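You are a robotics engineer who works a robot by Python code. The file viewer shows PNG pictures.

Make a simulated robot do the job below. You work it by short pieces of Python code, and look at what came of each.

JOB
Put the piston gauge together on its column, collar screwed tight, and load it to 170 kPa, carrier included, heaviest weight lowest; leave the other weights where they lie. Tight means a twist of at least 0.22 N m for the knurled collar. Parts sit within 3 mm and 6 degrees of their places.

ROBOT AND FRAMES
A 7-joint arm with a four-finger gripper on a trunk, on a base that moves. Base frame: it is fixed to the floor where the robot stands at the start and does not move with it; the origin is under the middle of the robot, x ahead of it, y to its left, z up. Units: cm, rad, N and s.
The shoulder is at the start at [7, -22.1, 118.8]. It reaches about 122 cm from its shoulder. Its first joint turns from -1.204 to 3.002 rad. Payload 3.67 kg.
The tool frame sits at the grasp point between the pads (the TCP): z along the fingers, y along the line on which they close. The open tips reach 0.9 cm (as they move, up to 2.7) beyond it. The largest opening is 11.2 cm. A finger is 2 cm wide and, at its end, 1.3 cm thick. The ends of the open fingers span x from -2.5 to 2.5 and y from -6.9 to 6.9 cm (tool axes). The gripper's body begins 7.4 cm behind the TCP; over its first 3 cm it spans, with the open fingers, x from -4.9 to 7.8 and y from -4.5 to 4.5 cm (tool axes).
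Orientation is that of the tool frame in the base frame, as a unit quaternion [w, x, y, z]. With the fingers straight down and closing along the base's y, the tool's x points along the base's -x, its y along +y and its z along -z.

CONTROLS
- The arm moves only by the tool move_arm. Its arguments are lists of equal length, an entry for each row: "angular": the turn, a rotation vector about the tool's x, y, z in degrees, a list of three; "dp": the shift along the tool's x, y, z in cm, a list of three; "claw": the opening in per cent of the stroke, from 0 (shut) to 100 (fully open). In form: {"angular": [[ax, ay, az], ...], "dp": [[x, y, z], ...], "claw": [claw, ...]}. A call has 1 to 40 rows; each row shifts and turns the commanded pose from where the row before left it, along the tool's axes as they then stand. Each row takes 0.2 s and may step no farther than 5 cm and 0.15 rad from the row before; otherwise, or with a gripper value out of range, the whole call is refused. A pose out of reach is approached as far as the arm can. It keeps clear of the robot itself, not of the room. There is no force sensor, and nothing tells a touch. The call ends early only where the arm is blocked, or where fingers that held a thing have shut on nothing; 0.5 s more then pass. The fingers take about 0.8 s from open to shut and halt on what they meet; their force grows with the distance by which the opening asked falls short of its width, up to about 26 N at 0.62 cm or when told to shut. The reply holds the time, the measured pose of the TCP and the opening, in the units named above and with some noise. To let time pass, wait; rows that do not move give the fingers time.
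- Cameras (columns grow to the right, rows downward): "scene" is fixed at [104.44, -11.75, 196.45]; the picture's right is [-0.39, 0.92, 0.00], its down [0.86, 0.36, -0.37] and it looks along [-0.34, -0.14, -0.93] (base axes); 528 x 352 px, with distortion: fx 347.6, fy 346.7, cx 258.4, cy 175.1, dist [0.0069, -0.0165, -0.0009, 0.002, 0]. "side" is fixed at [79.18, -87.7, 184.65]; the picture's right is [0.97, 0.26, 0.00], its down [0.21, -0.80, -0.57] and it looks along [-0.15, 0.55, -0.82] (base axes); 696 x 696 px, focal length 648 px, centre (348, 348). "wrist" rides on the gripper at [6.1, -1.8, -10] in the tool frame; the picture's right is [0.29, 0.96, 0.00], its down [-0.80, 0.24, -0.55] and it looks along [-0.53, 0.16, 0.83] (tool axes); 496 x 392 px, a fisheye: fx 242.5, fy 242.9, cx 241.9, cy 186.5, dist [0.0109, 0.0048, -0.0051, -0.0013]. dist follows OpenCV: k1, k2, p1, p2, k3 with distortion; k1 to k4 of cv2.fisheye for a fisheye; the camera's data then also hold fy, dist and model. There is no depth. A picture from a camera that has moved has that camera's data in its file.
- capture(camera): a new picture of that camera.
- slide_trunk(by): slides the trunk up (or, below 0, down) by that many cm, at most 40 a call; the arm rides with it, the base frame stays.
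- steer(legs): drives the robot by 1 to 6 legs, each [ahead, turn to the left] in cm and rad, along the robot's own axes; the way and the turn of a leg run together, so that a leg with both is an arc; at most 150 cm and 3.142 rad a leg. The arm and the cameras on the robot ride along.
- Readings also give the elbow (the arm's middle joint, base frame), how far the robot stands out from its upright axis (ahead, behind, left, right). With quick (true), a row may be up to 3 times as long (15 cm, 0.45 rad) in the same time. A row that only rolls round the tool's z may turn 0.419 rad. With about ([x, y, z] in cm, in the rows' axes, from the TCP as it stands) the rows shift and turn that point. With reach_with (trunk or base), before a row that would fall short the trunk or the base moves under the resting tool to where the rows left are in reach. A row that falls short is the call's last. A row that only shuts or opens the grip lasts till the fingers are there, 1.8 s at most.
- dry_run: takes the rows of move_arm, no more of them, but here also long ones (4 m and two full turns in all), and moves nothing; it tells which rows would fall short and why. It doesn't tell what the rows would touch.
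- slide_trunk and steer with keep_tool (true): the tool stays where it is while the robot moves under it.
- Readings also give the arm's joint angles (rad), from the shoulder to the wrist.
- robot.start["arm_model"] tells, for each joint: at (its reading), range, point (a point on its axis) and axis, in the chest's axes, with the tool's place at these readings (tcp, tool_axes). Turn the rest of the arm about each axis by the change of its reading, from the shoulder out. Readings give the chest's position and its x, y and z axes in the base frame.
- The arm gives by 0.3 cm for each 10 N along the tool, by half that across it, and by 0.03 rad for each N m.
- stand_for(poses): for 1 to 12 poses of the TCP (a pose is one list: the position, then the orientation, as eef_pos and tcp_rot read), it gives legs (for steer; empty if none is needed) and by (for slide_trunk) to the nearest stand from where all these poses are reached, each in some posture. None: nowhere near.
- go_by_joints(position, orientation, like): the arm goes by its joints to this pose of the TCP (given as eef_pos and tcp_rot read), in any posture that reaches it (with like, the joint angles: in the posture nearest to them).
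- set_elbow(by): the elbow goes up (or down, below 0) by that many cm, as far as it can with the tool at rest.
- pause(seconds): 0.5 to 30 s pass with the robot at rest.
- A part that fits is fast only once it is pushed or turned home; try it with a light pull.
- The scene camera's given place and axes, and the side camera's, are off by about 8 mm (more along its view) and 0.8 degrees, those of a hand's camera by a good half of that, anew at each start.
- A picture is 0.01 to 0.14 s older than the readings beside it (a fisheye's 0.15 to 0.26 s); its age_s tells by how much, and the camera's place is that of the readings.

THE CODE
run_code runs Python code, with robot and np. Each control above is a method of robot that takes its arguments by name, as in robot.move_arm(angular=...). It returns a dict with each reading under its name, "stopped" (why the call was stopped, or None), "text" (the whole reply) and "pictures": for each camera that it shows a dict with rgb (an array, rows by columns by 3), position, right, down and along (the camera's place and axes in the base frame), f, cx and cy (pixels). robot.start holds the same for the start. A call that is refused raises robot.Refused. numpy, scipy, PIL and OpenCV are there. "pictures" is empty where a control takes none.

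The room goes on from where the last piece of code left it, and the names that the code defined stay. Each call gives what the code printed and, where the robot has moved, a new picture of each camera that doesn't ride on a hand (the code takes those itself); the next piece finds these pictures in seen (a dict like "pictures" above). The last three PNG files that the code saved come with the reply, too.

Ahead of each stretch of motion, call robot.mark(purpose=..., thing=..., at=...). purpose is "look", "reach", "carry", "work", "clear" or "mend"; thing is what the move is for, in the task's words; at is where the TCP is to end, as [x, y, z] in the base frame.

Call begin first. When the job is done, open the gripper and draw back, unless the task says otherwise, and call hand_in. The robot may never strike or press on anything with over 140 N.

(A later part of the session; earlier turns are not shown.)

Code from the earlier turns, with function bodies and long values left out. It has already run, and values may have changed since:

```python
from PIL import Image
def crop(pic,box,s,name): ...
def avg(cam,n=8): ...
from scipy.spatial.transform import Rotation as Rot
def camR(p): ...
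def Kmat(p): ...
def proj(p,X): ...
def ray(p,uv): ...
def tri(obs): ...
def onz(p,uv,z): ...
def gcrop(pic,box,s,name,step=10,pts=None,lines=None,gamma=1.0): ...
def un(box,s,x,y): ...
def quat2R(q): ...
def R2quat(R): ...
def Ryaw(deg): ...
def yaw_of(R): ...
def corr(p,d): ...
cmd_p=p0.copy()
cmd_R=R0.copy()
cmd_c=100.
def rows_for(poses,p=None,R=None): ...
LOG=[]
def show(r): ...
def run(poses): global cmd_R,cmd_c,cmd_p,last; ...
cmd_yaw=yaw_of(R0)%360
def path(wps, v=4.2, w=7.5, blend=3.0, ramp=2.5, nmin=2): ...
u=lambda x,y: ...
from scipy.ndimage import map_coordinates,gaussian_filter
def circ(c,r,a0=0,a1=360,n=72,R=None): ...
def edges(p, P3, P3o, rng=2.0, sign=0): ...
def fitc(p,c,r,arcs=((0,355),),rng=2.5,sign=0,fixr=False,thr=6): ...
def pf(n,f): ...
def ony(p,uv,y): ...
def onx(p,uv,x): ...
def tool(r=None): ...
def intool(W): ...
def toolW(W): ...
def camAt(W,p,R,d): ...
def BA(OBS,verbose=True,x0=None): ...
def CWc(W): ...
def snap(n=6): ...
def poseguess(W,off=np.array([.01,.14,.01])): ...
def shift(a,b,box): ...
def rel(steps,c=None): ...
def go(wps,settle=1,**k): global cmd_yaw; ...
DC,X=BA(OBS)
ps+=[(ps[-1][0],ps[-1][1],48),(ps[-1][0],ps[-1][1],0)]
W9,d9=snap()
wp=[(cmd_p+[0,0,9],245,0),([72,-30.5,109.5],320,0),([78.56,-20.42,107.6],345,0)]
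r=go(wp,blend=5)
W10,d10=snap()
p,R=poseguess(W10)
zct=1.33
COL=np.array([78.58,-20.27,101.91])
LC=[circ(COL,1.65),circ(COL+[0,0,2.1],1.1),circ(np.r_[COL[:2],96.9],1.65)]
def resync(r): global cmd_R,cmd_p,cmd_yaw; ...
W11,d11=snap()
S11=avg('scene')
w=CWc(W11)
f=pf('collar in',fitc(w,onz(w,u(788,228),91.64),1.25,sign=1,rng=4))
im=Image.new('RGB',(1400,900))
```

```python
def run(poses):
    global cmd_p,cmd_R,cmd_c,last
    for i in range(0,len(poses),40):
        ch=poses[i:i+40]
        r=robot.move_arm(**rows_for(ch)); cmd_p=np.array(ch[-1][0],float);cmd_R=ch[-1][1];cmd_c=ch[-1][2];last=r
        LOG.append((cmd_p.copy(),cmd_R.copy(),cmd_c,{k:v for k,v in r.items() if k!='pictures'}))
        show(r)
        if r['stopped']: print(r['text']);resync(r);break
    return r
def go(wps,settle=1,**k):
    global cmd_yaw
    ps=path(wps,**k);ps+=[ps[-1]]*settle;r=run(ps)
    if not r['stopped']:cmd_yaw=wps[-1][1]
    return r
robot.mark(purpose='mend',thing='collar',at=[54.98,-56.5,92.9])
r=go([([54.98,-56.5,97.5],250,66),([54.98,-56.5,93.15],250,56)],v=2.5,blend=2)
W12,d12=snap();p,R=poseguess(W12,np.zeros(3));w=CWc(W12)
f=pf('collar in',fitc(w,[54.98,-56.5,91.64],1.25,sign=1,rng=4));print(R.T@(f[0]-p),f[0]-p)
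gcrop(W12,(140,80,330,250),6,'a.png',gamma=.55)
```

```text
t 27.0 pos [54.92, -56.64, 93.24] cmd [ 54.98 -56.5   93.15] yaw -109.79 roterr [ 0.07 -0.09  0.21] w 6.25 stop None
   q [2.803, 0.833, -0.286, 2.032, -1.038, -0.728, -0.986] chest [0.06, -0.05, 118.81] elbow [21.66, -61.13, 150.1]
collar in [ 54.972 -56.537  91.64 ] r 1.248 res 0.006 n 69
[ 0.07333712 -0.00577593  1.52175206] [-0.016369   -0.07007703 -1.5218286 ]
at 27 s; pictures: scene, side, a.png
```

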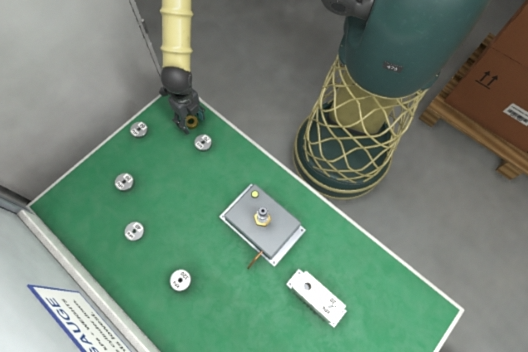

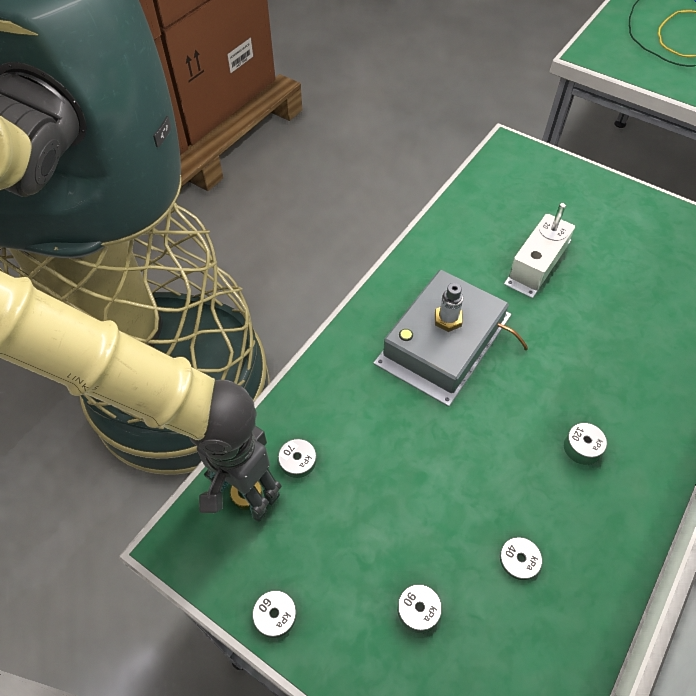

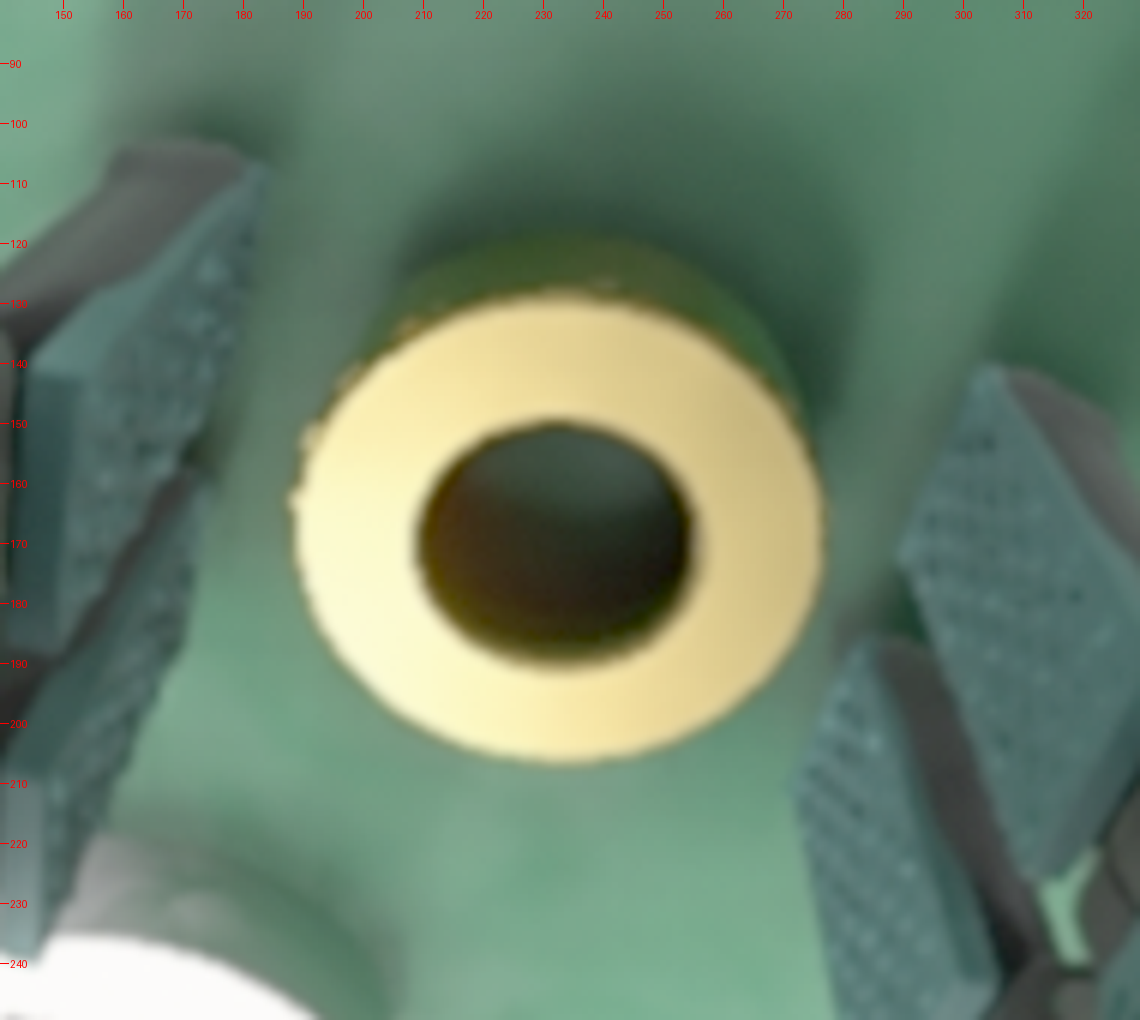

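```python
r=rel([(-.02,-.07,-.36,48),(0,0,0,44),(0,0,0,0),(0,0,0,0)])
W13,d13=snap();t=intool(W13)
f=pf('in tool',fitc(t,[0,0,1.16],1.25,sign=1,rng=4))
r=rel([(0,0,.3),(0,0,.5),(0,0,.6),(0,0,.4)])
W14,d14=snap();t=intool(W14)
f=pf('in tool',fitc(t,[0,0,1.16],1.25,sign=1,rng=4))
gcrop(W13,(140,80,330,250),5,'a.png',gamma=.55);gcrop(W14,(140,80,330,250),5,'b.png',gamma=.55)
```

```text
t 28.3 pos [55.07, -56.56, 92.9] cmd [ 54.96 -56.57  92.79] yaw -109.79 roterr [ 0.13 -0.19  0.21] w 4.41 stop None
   q [2.8, 0.834, -0.29, 2.03, -1.04, -0.721, -0.988] chest [0.03, -0.02, 118.81] elbow [21.9, -61.31, 149.79]
in tool [ 0.01  -0.032  1.16 ] r 1.250 res 0.005 n 71
t 29.5 pos [54.93, -56.51, 94.75] cmd [ 54.96 -56.57  94.59] yaw -109.79 roterr [ 0.13 -0.19  0.21] w 4.41 stop None
   q [2.836, 0.826, -0.297, 2.035, -1.018, -0.749, -1.004] chest [0.05, -0.04, 118.81] elbow [20.93, -60.92, 150.64]
in tool [ 0.015 -0.029  1.16 ] r 1.259 res 0.006 n 71
at 30 s; pictures: scene, side, a.png, b.png
```

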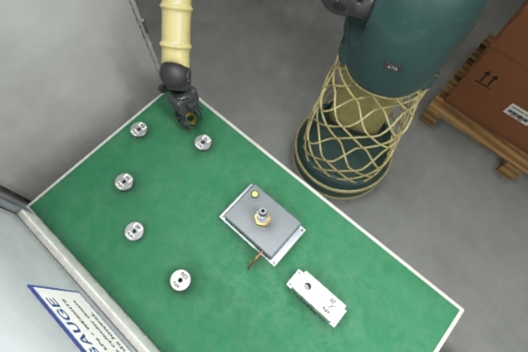

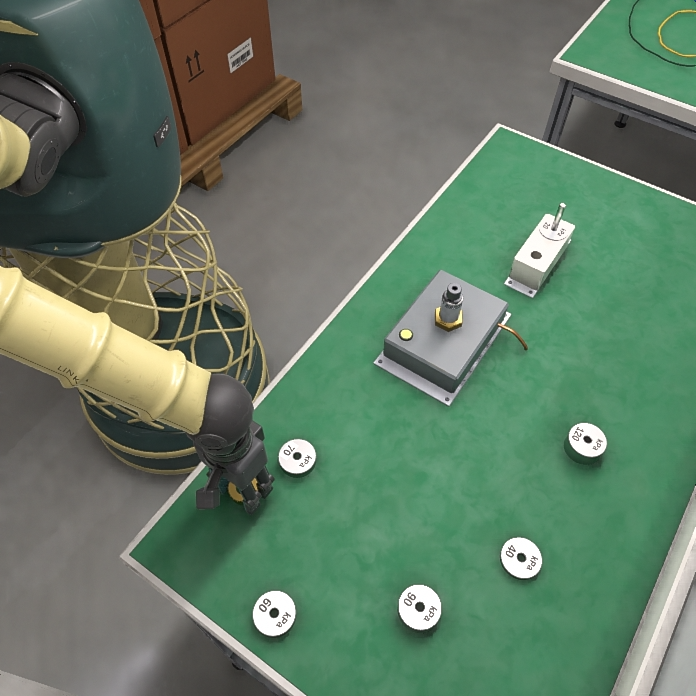

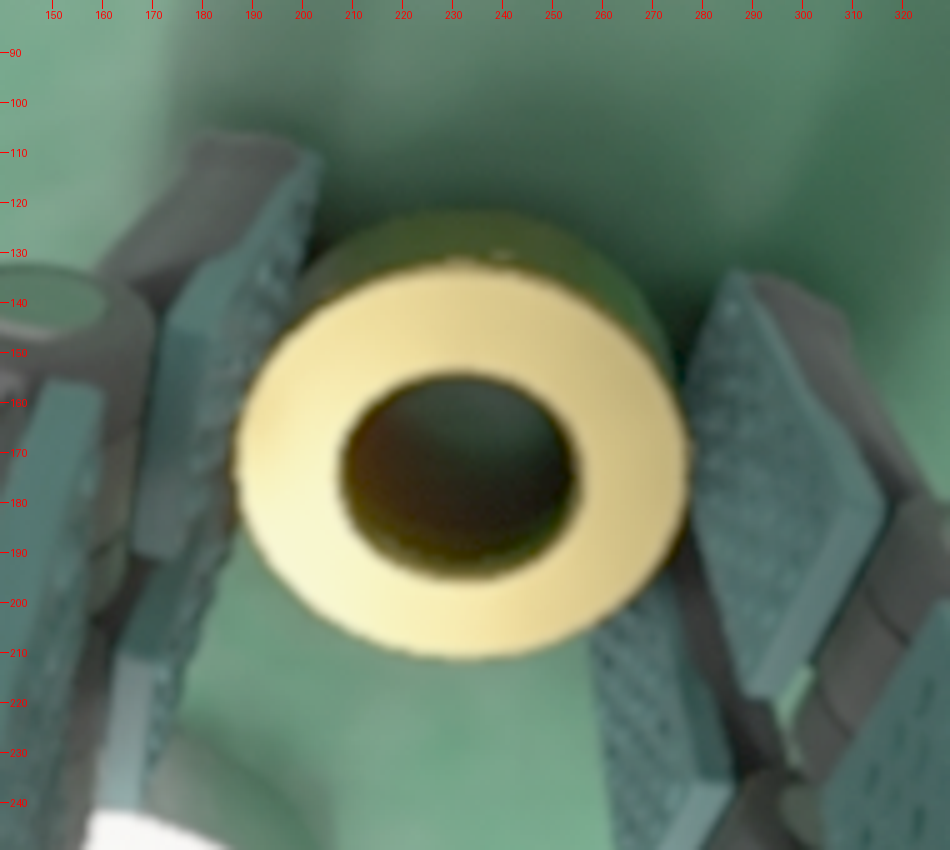

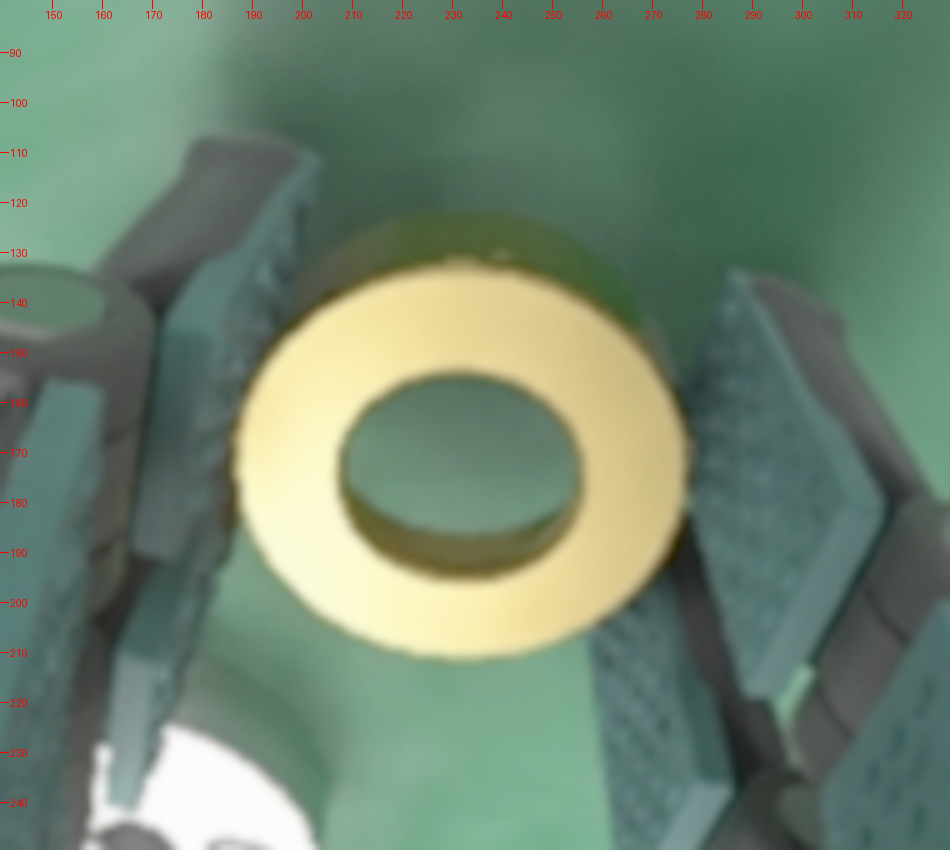

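```python
robot.mark(purpose='carry',thing='collar',at=[78.57,-20.28,104.5])
wp=[(cmd_p+[1,1,6],256,0),([72,-30.5,109],322,0),([78.56,-20.32,107.3],345,0)]
r=go(wp,blend=5,v=3.5,ramp=4,settle=2)
print(r['text'])
W15,d15=snap();p,R=poseguess(W15,np.array([0,0,.1]));w=CWc(W15)
zct=1.2
f=pf('collar in',fitc(w,p+R@[0,0,zct],1.25,sign=1,rng=4));print(R.T@(f[0]-p))
LC=[circ(COL,1.65),circ(COL+[0,0,2.1],1.1),circ(np.r_[COL[:2],96.9],1.65)]
gcrop(W15,(170,70,300,220),7,'a.png',gamma=.7,pts=proj(w,np.vstack(LC)))
gcrop(d15,(420,250,490,335),12,'b.png',gamma=.7,pts=proj(d15,np.vstack([circ(p+R@[0,0,zct],2.3),circ(p+R@[0,0,zct+1.55],2.3)])))
gcrop(W15,(0,0,496,392),3,'c.png',step=20,pts=proj(w,list(X.values())))
```

```text
t 33.6 pos [78.31, -20.24, 107.42] cmd [ 78.56 -20.32 107.3 ] yaw -15.17 roterr [-0.17 -0.44 -0.17] w 4.41 stop None
   q [2.347, 0.51, 0.621, 1.688, -0.897, -1.101, -2.192] chest [0.03, 0.02, 118.56] elbow [42.45, -45.67, 149.17]
time: 33.6
eef_pos: [78.31, -20.24, 107.42]
tcp_rot: [0.001, 0.991, -0.132, 0.004]
width: 4.41
joint angles: [2.347, 0.51, 0.621, 1.688, -0.897, -1.101, -2.192]
elbow: [42.45, -45.67, 149.17]
joints allow a turn about the tool's z of: [4.363, -0.873]
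trunk travel left (down, up): [-63.5, 20.5]
robot x, y, heading: [0.1, 0.18, -0.003]
stands out: [87.1, 28.0, 30.0, 55.4]
chest position: [0.03, 0.02, 118.56]
chest axes: [[1.0, 0.0001, -0.0002], [-0.0001, 1.0, 0.0005], [0.0002, -0.0005, 1.0]]
collar in [ 78.561 -20.464 106.22 ] r 1.175 res 0.033 n 50
[0.10658187 0.06670647 1.20046235]
at 34 s; pictures: scene, side, a.png, b.png, c.png
```

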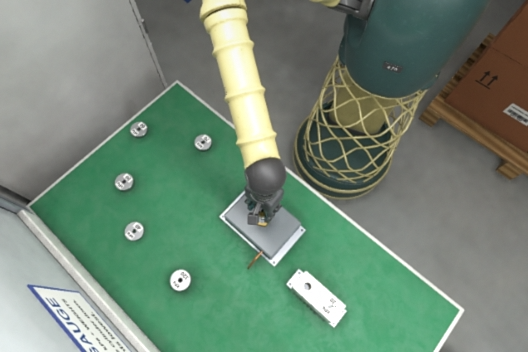

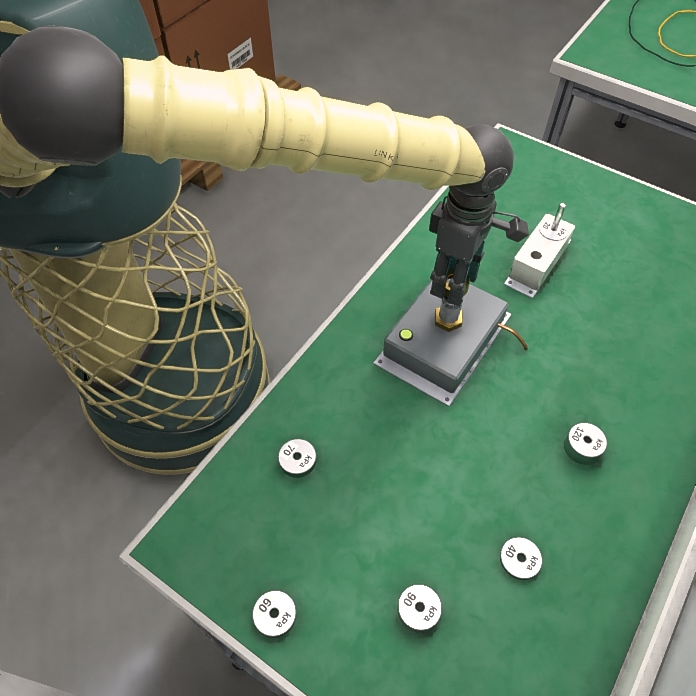

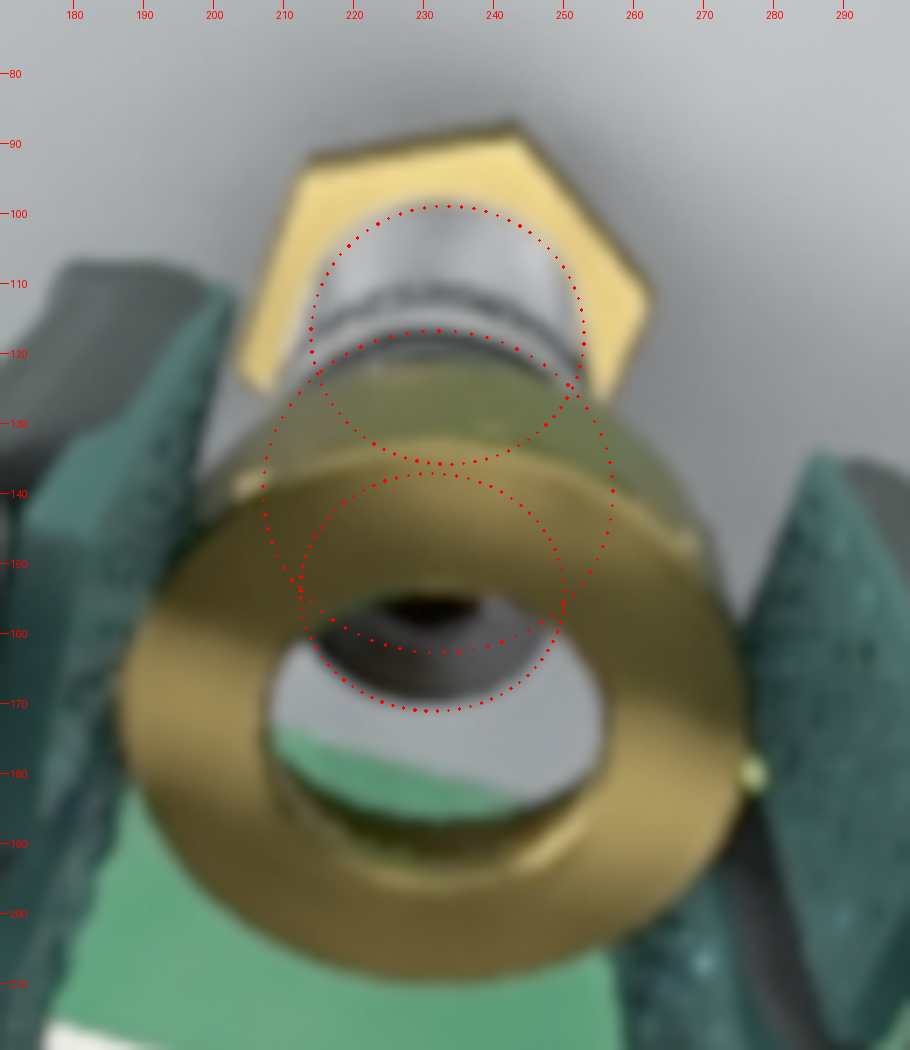

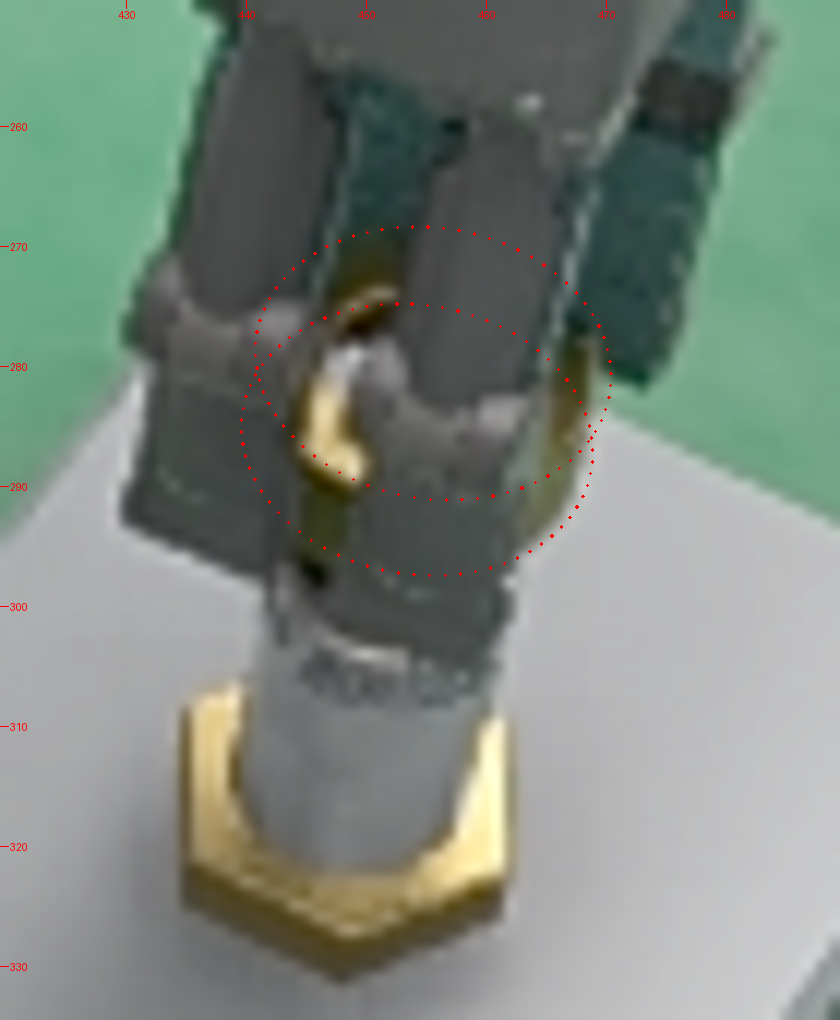

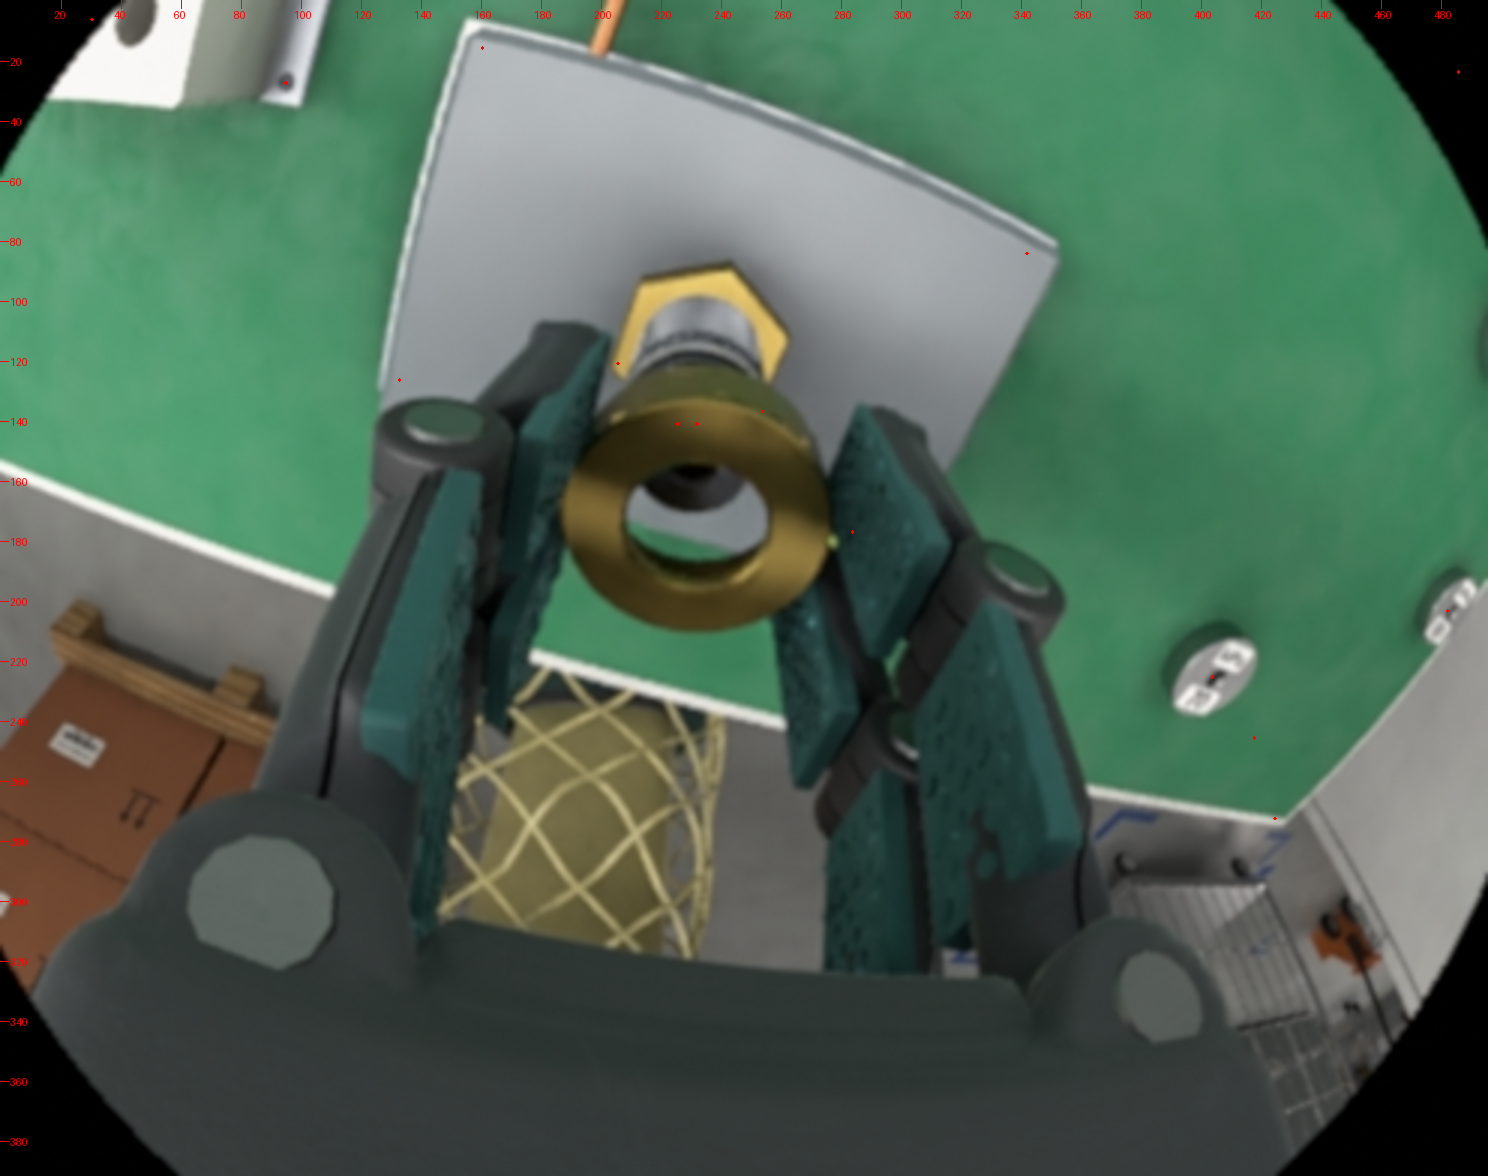

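```python
g=pf('neck',fitc(w,COL+[0.1,0,2.1],1.1,arcs=((120,240),),sign=1,fixr=True));off=g[0]-(p+R@[0,-.025,zct]);print(off)
r=go([(cmd_p+[off[0]+.02,off[1],-1.55],345,0)],v=1,settle=2)
W16,d16=snap();p,R=poseguess(W16,np.array([-.15,0,.1]));w=CWc(W16)
g=pf('neck',fitc(w,COL+[0.0,0,2.1],1.1,arcs=((110,250),),sign=1,fixr=True));off=g[0]-(p+R@[0,-.025,zct]);print(off)
g=pf('neck hole',fitc(w,g[0],.42,sign=1,thr=2));print(g[0]-(p+R@[0,-.025,zct]))
gcrop(W16,(170,70,300,220),7,'a.png',gamma=.7,pts=proj(w,np.vstack(LC)))
gcrop(d16,(420,250,490,335),12,'b.png',gamma=.7,pts=proj(d16,np.vstack([circ(np.r_[COL[:2],p[2]-zct],2.3),circ(np.r_[COL[:2],p[2]-zct-1.55],2.3)])))
```

```text
neck [ 78.628 -20.234 104.01 ] r 1.100 res 0.007 n 24
[ 0.14586816  0.11389682 -2.20950852]
t 34.9 pos [78.49, -20.32, 105.82] cmd [ 78.73 -20.21 105.75] yaw -15.17 roterr [-0.29 -0.42 -0.17] w 4.41 stop None
   q [2.328, 0.504, 0.614, 1.688, -0.906, -1.079, -2.189] chest [0.03, 0.03, 118.57] elbow [42.82, -45.47, 148.7]
neck [ 78.476 -20.195 104.01 ] r 1.100 res 0.002 n 5
[-0.01910932  0.01614637 -0.60716481]
neck hole [ 78.475 -20.145 104.01 ] r 0.396 res 0.006 n 61
[-0.02048986  0.06589306 -0.60716481]
at 35 s; pictures: scene, side, a.png, b.png
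```

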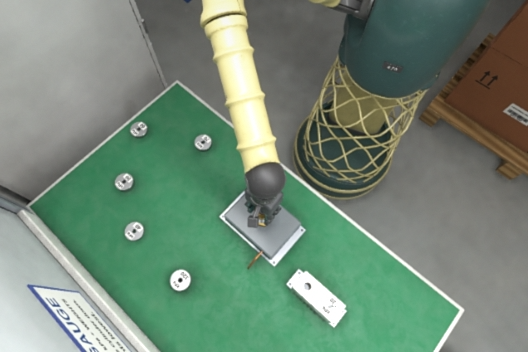

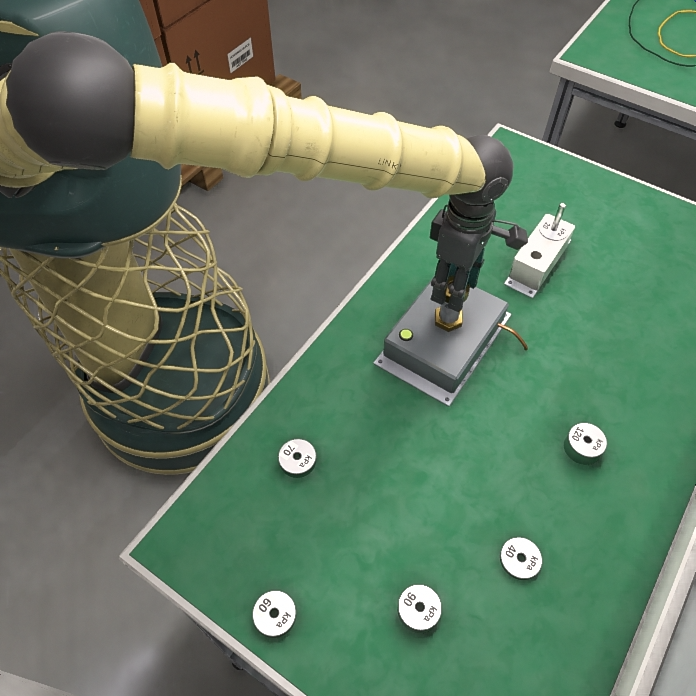

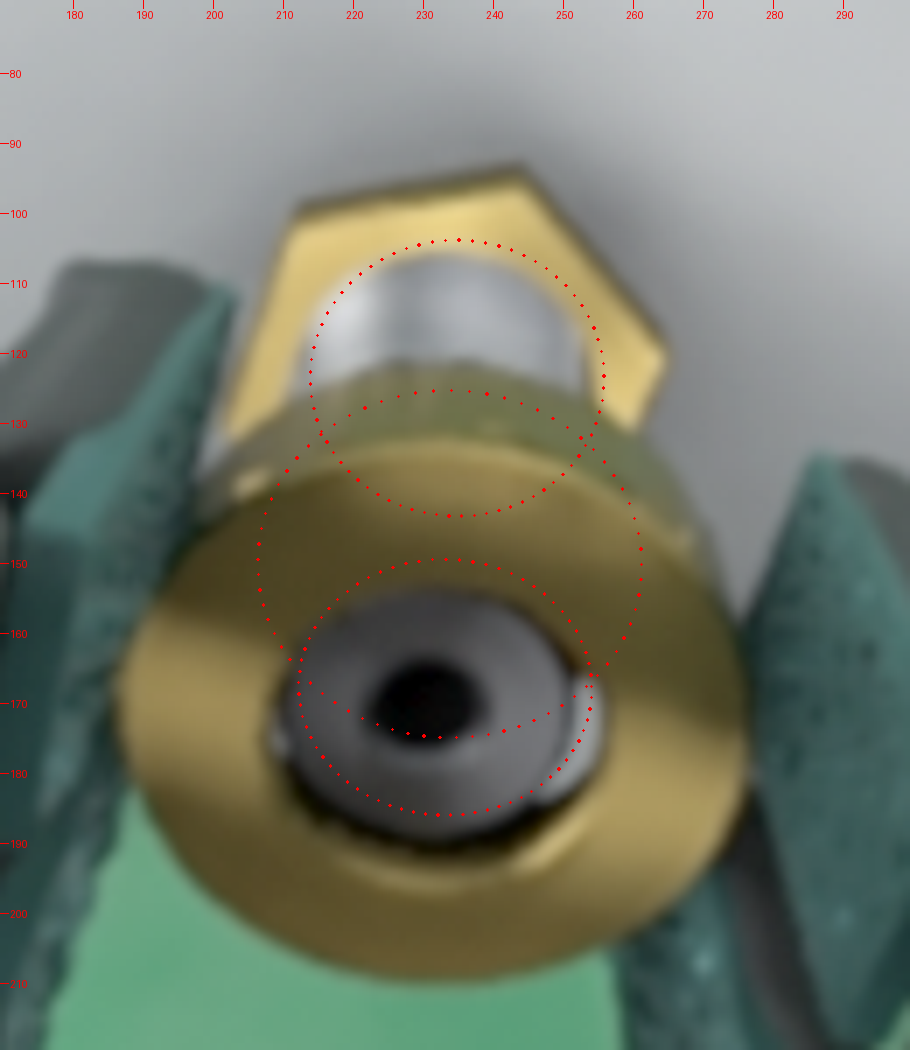

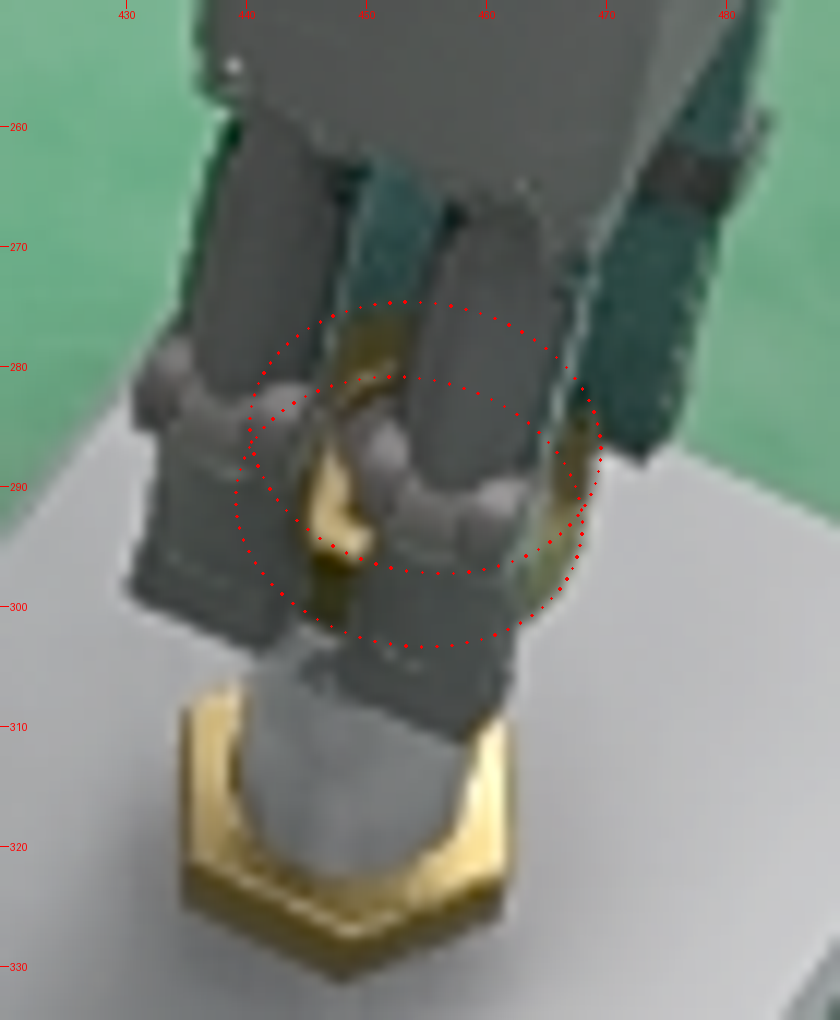

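```python
r=rel([(-.03,.04,-.2),(0,0,-.4),(0,0,-.4),(0,0,-.3),(0,0,-.2),(0,0,-.1),(0,0,0)])
def neck(W,z0=0):
    t=intool(W);best=None
    for z in np.arange(-1,2.1,.25):
        a=t['rgb'].mean(2);q=proj(t,circ([0,0,z],.25,n=12));o=proj(t,circ([0,0,z],.7,n=24))
        s=map_coordinates(a,[o[:,1],o[:,0]],order=1).mean()-map_coordinates(a,[q[:,1],q[:,0]],order=1).mean()*2
        if best is None or s>best[0]:best=(s,z)
    f=fitc(t,[0,0,best[1]],.42,sign=1,thr=2,rng=3);uv=proj(t,f[0])[0]
    print('neck px',uv.round(2),'on axis',onx(t,uv,0).round(3),'r %.3f'%f[1]);return onx(t,uv,0)
W17,d17=snap();neck(W16);neck(W17)
pf('collar',fitc(intool(W16),[0,0,1.2],2.3,arcs=((130,215),),fixr=True));pf('collar',fitc(intool(W17),[0,0,1.2],2.3,arcs=((130,215),),fixr=True))
print(shift(d16,d17,(432,270,470,295)),proj(d16,[78.5,-23,104.4])-proj(d16,[78.5,-23,106]))
gcrop(W17,(170,70,300,220),7,'a.png',gamma=.7)
gcrop(d17,(420,250,490,335),12,'b.png',gamma=.7)
```

```text
t 36.4 pos [78.49, -20.21, 104.4] cmd [ 78.7  -20.17 104.15] yaw -15.29 roterr [-0.09 -0.68 -0.29] w 4.41 stop None
   q [2.316, 0.499, 0.607, 1.695, -0.913, -1.056, -2.18] chest [0.02, 0.03, 118.57] elbow [43.07, -45.13, 147.94]
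neck px [230.68 170.18] on axis [ 0.    -0.092  1.737] r 0.394
neck px [230.53 182.57] on axis [ 0.    -0.067  0.557] r 0.415
collar [ 0.061 -0.019  1.2  ] r 2.300 res 0.007 n 17
collar [ 0.05  -0.027  1.2  ] r 2.300 res 0.006 n 17
(array([-1.125,  5.   ]), 0.8401782512664795) [[-1.40457699  6.43938703]]
at 36 s; pictures: scene, side, a.png, b.png
```

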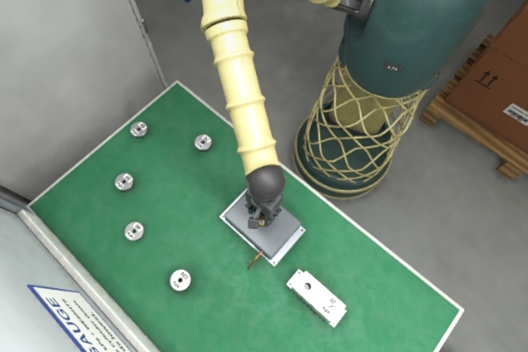

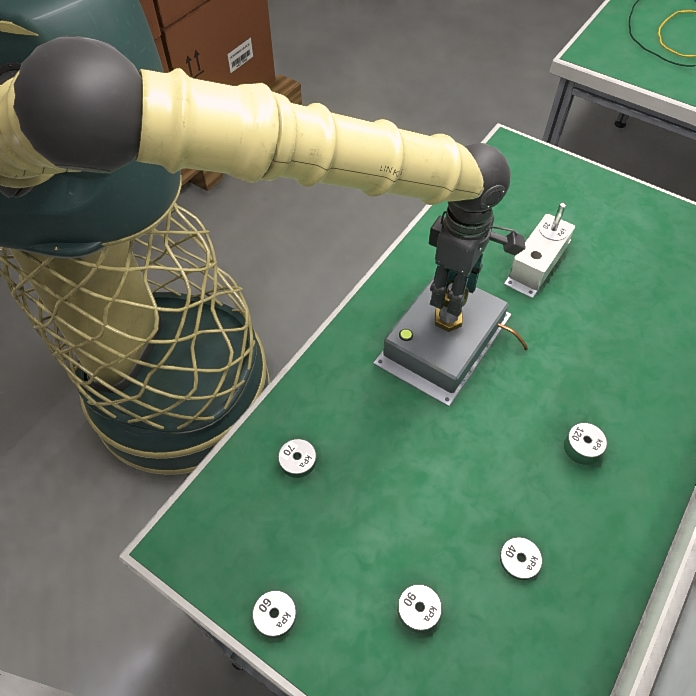

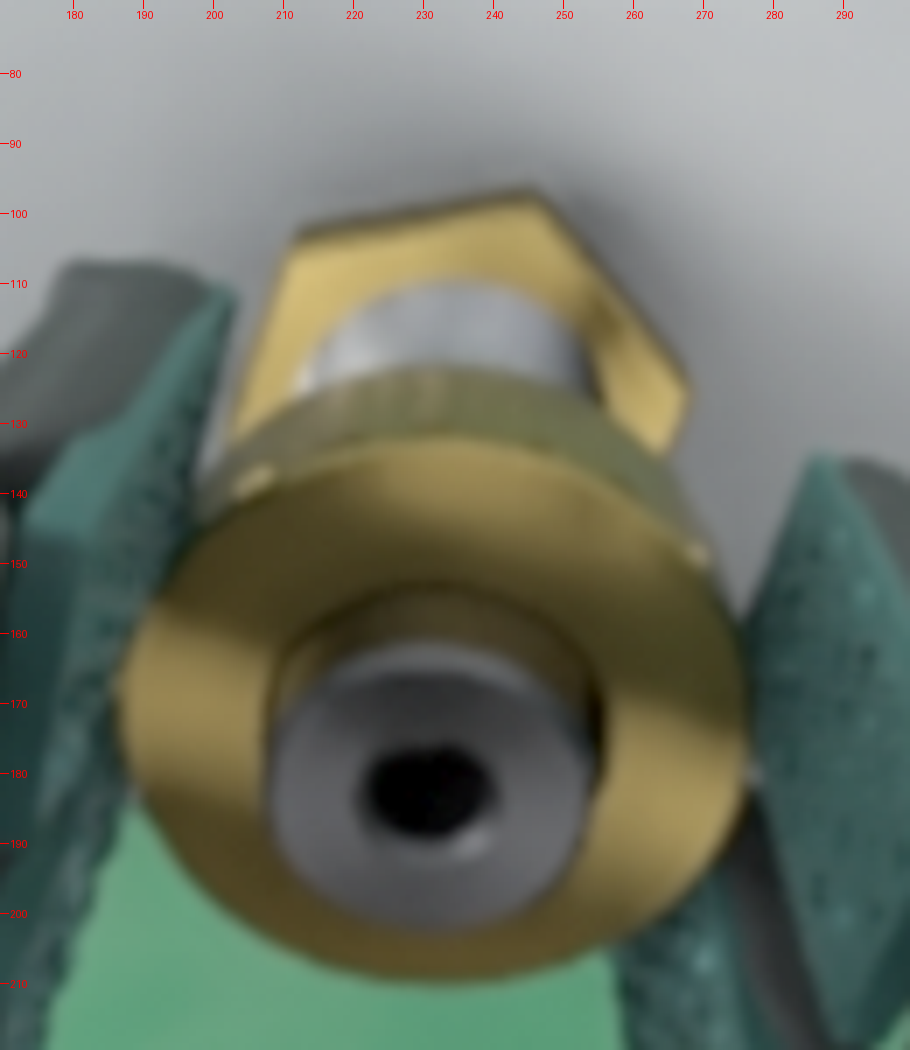

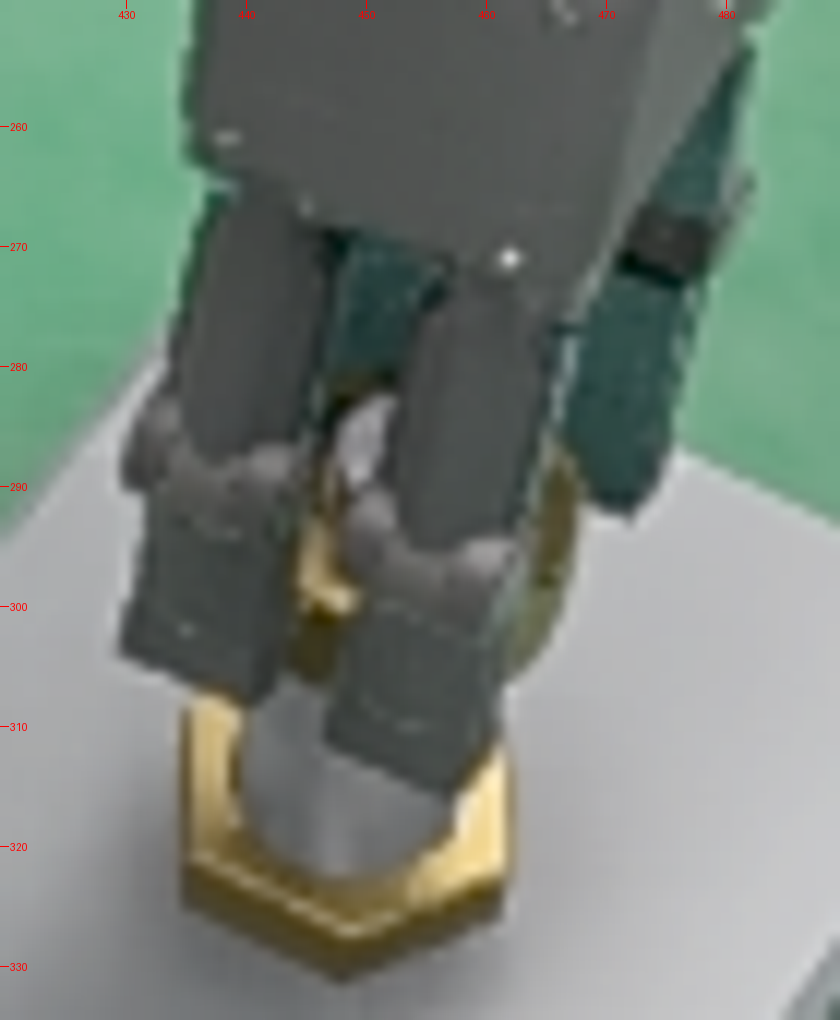

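```python
def turn(y1,step=16,c=None,settle=1,pre=[],post=[]):
    global cmd_yaw
    ps=path([(cmd_p,y1,cmd_c)],w=step,ramp=2);ps=[(cmd_p.copy(),R,cmd_c if c is None else c) for _,R,_ in ps]
    ps=pre+ps+[ps[-1]]*settle+post
    r=run(ps)
    if not r['stopped']:cmd_yaw=y1
    print('   allow',r.get("joints allow a turn about the tool's z of"));return r
robot.mark(purpose='work',thing='collar',at=[78.55,-20.25,104.2])
r=turn(225)
W18,d18=snap();neck(W18)
lag=np.degrees(Rot.from_matrix(tool()[1]@cmd_R.T).as_rotvec())[2]
if abs(lag)<.7 and not r['stopped']:
    r=turn(105)
    W19,d19=snap();neck(W19)
    gcrop(W19,(170,70,300,220),7,'b.png',gamma=.7)
    gcrop(d19,(420,250,490,335),12,'c.png',gamma=.7)
gcrop(W18,(170,70,300,220),7,'a.png',gamma=.7)
```

```text
t 38.7 pos [78.56, -20.15, 104.32] cmd [ 78.7  -20.17 104.15] yaw -134.97 roterr [ 0.03 -0.36  0.03] w 4.41 stop None
   q [2.456, 0.192, 0.23, 1.688, -0.4, -0.834, -0.449] chest [-0.16, 0.02, 118.75] elbow [42.37, -31.29, 156.37]
   allow [2.443, -2.967]
neck px [231.16 186.69] on axis [ 0.    -0.026  0.217] r 0.483
t 41.0 pos [78.61, -20.22, 104.35] cmd [ 78.7  -20.17 104.15] yaw 105.11 roterr [-0.14 -0.18  0.11] w 4.41 stop None
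   q [2.468, -0.209, -0.164, 1.688, 0.356, -0.826, 1.061] chest [-0.13, -0.0, 118.75] elbow [41.69, -11.82, 156.32]
   allow [0.349, -5.061]
neck px [231.7  184.85] on axis [ 0.    -0.004  0.384] r 0.408
at 41 s; pictures: scene, side, b.png, c.png, a.png
```

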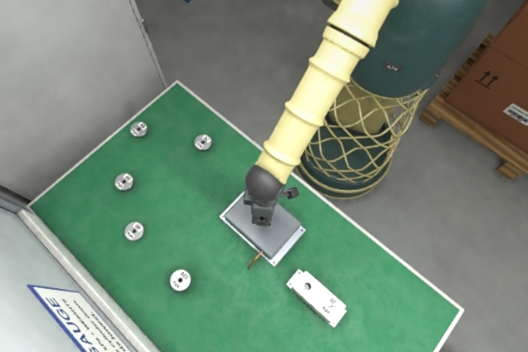

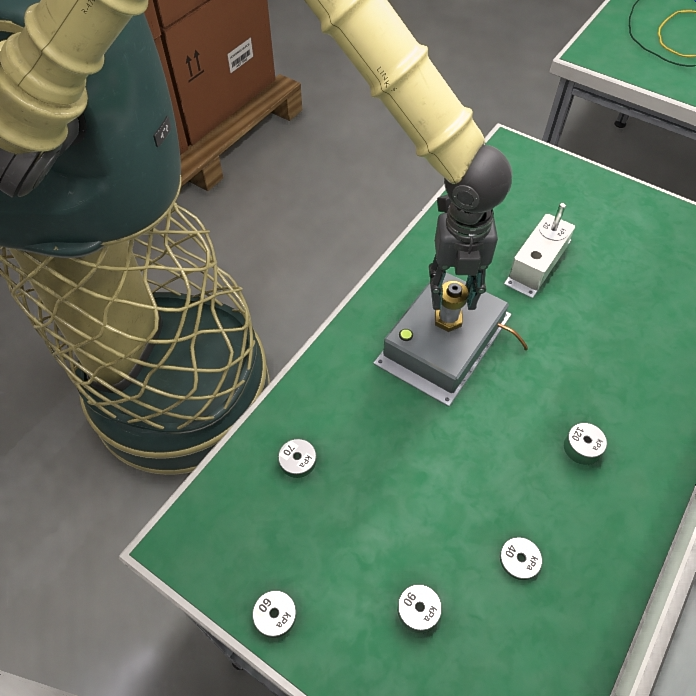

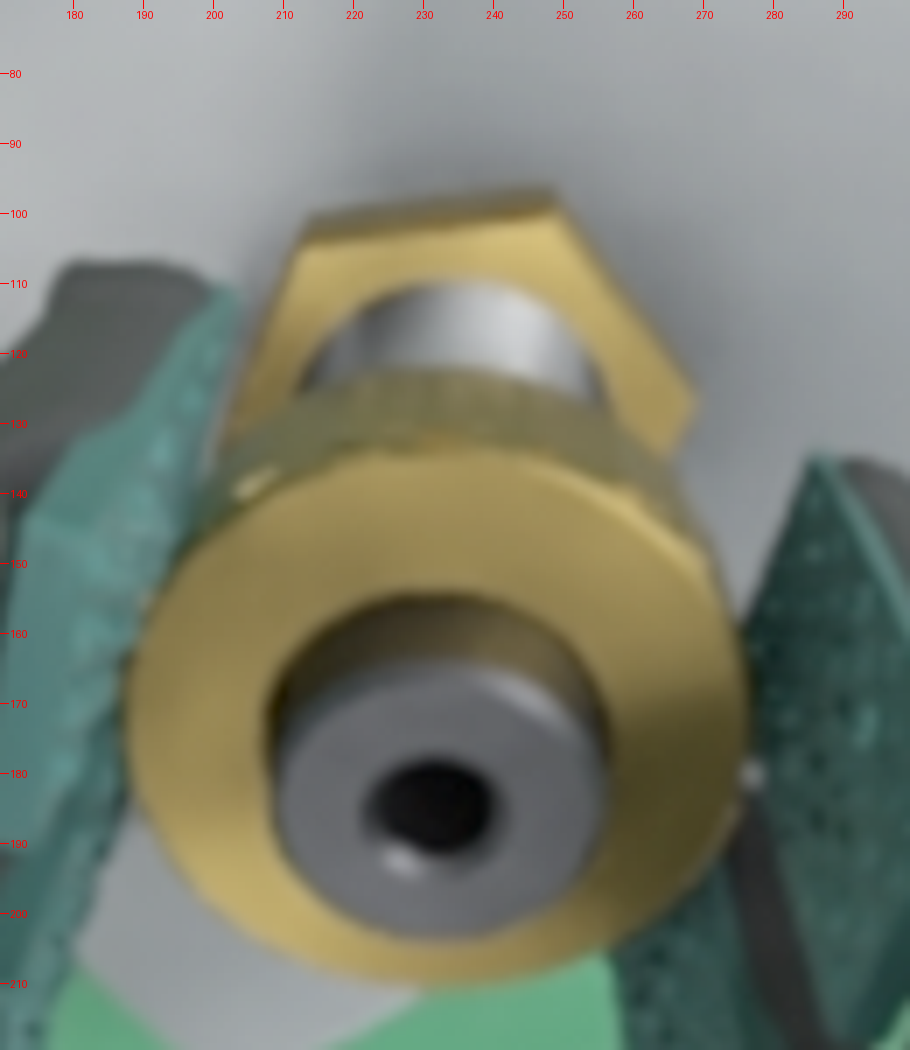

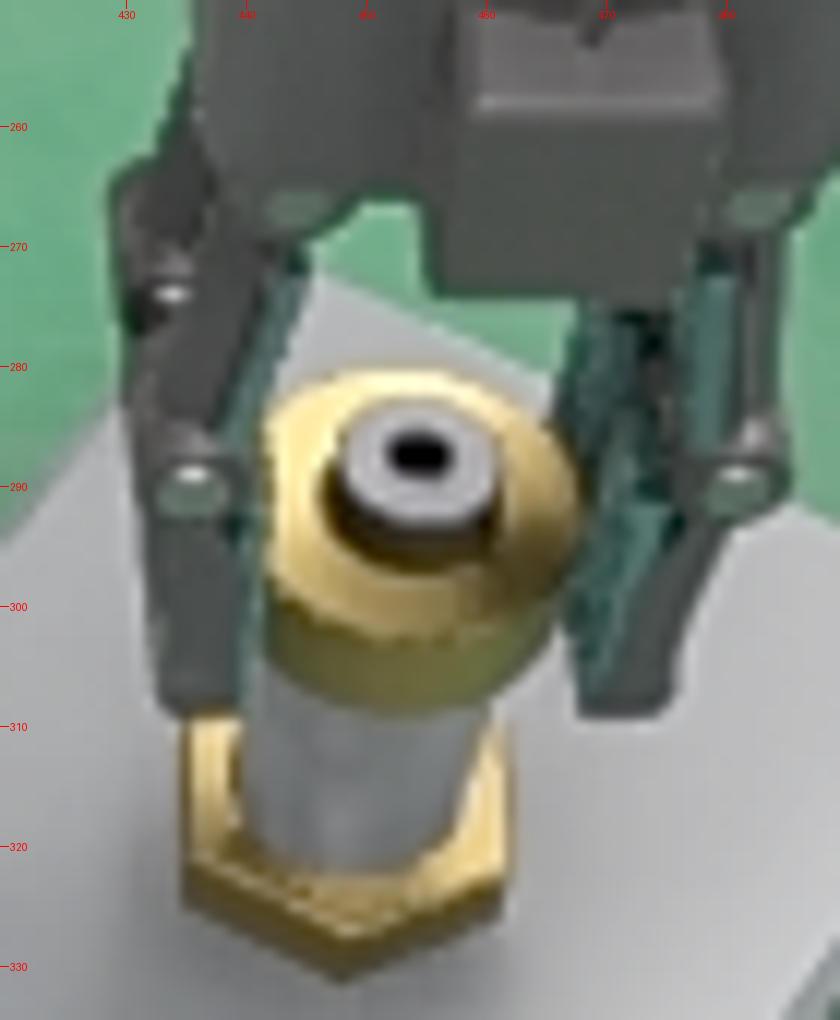

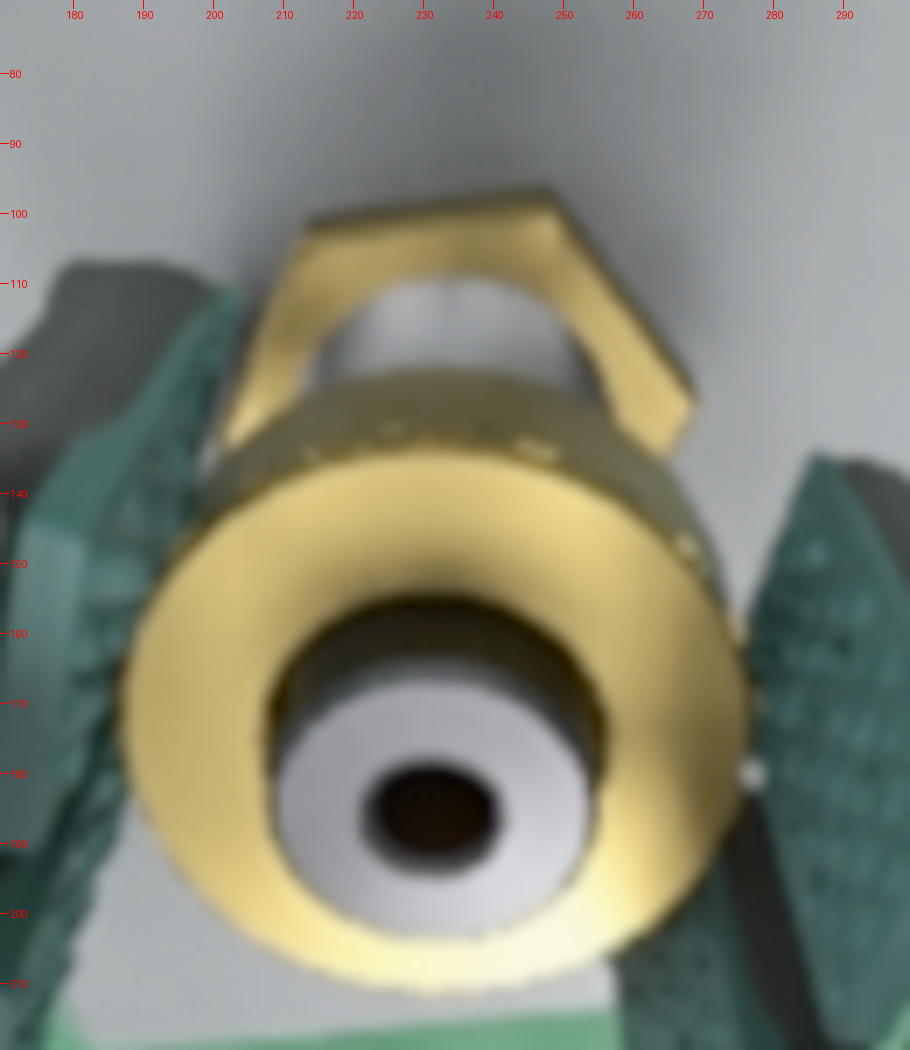

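```python
def collar_z(d):
    out=[]
    for arcs,sg,dz in [(((60,120),),0,0),(((235,305),),0,-1.55)]:
        f=fitc(d,np.r_[COL[:2],103.1+dz],2.3,arcs=arcs,fixr=True,sign=sg,rng=3)
        out.append(ony(d,proj(d,f[0])[0],COL[1]).round(3))
    print('collar top/bottom',out);return out
collar_z(d19)
ps=[(cmd_p.copy(),R,0) for _,R,_ in path([(cmd_p,45,0)],w=16,ramp=2)]
t=robot.dry_run(**rows_for(ps))['text'];print(t)
if t.startswith('every'):
    cmd_before=cmd_p.copy()
    r=turn(45)
    W20,d20=snap();neck(W20)
    gcrop(W20,(170,70,300,220),7,'a.png',gamma=.7)
    gcrop(d20,(420,250,490,335),12,'b.png',gamma=.7)
    lag=np.degrees(Rot.from_matrix(tool()[1]@cmd_R.T).as_rotvec())[2]
    ps=[(cmd_p.copy(),R,0) for _,R,_ in path([(cmd_p,360,0)],w=23,ramp=2)]
    print(robot.dry_run(**rows_for(ps))['text'])
```

```text
collar top/bottom [array([ 78.534, -20.27 , 103.177]), array([ 78.576, -20.27 , 101.531])]
every row is in reach
t 42.5 pos [78.58, -20.22, 104.32] cmd [ 78.7  -20.17 104.15] yaw 45.03 roterr [-0.11 -0.04  0.03] w 4.36 stop None
   q [2.468, -0.215, -0.169, 1.688, 0.367, -0.831, 2.101] chest [-0.07, -0.03, 118.61] elbow [41.39, -11.44, 156.08]
   allow [0.175, -6.109]
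neck px [231.18 185.06] on axis [ 0.    -0.029  0.356] r 0.415
every row is in reach
at 43 s; pictures: scene, side, a.png, b.png
```

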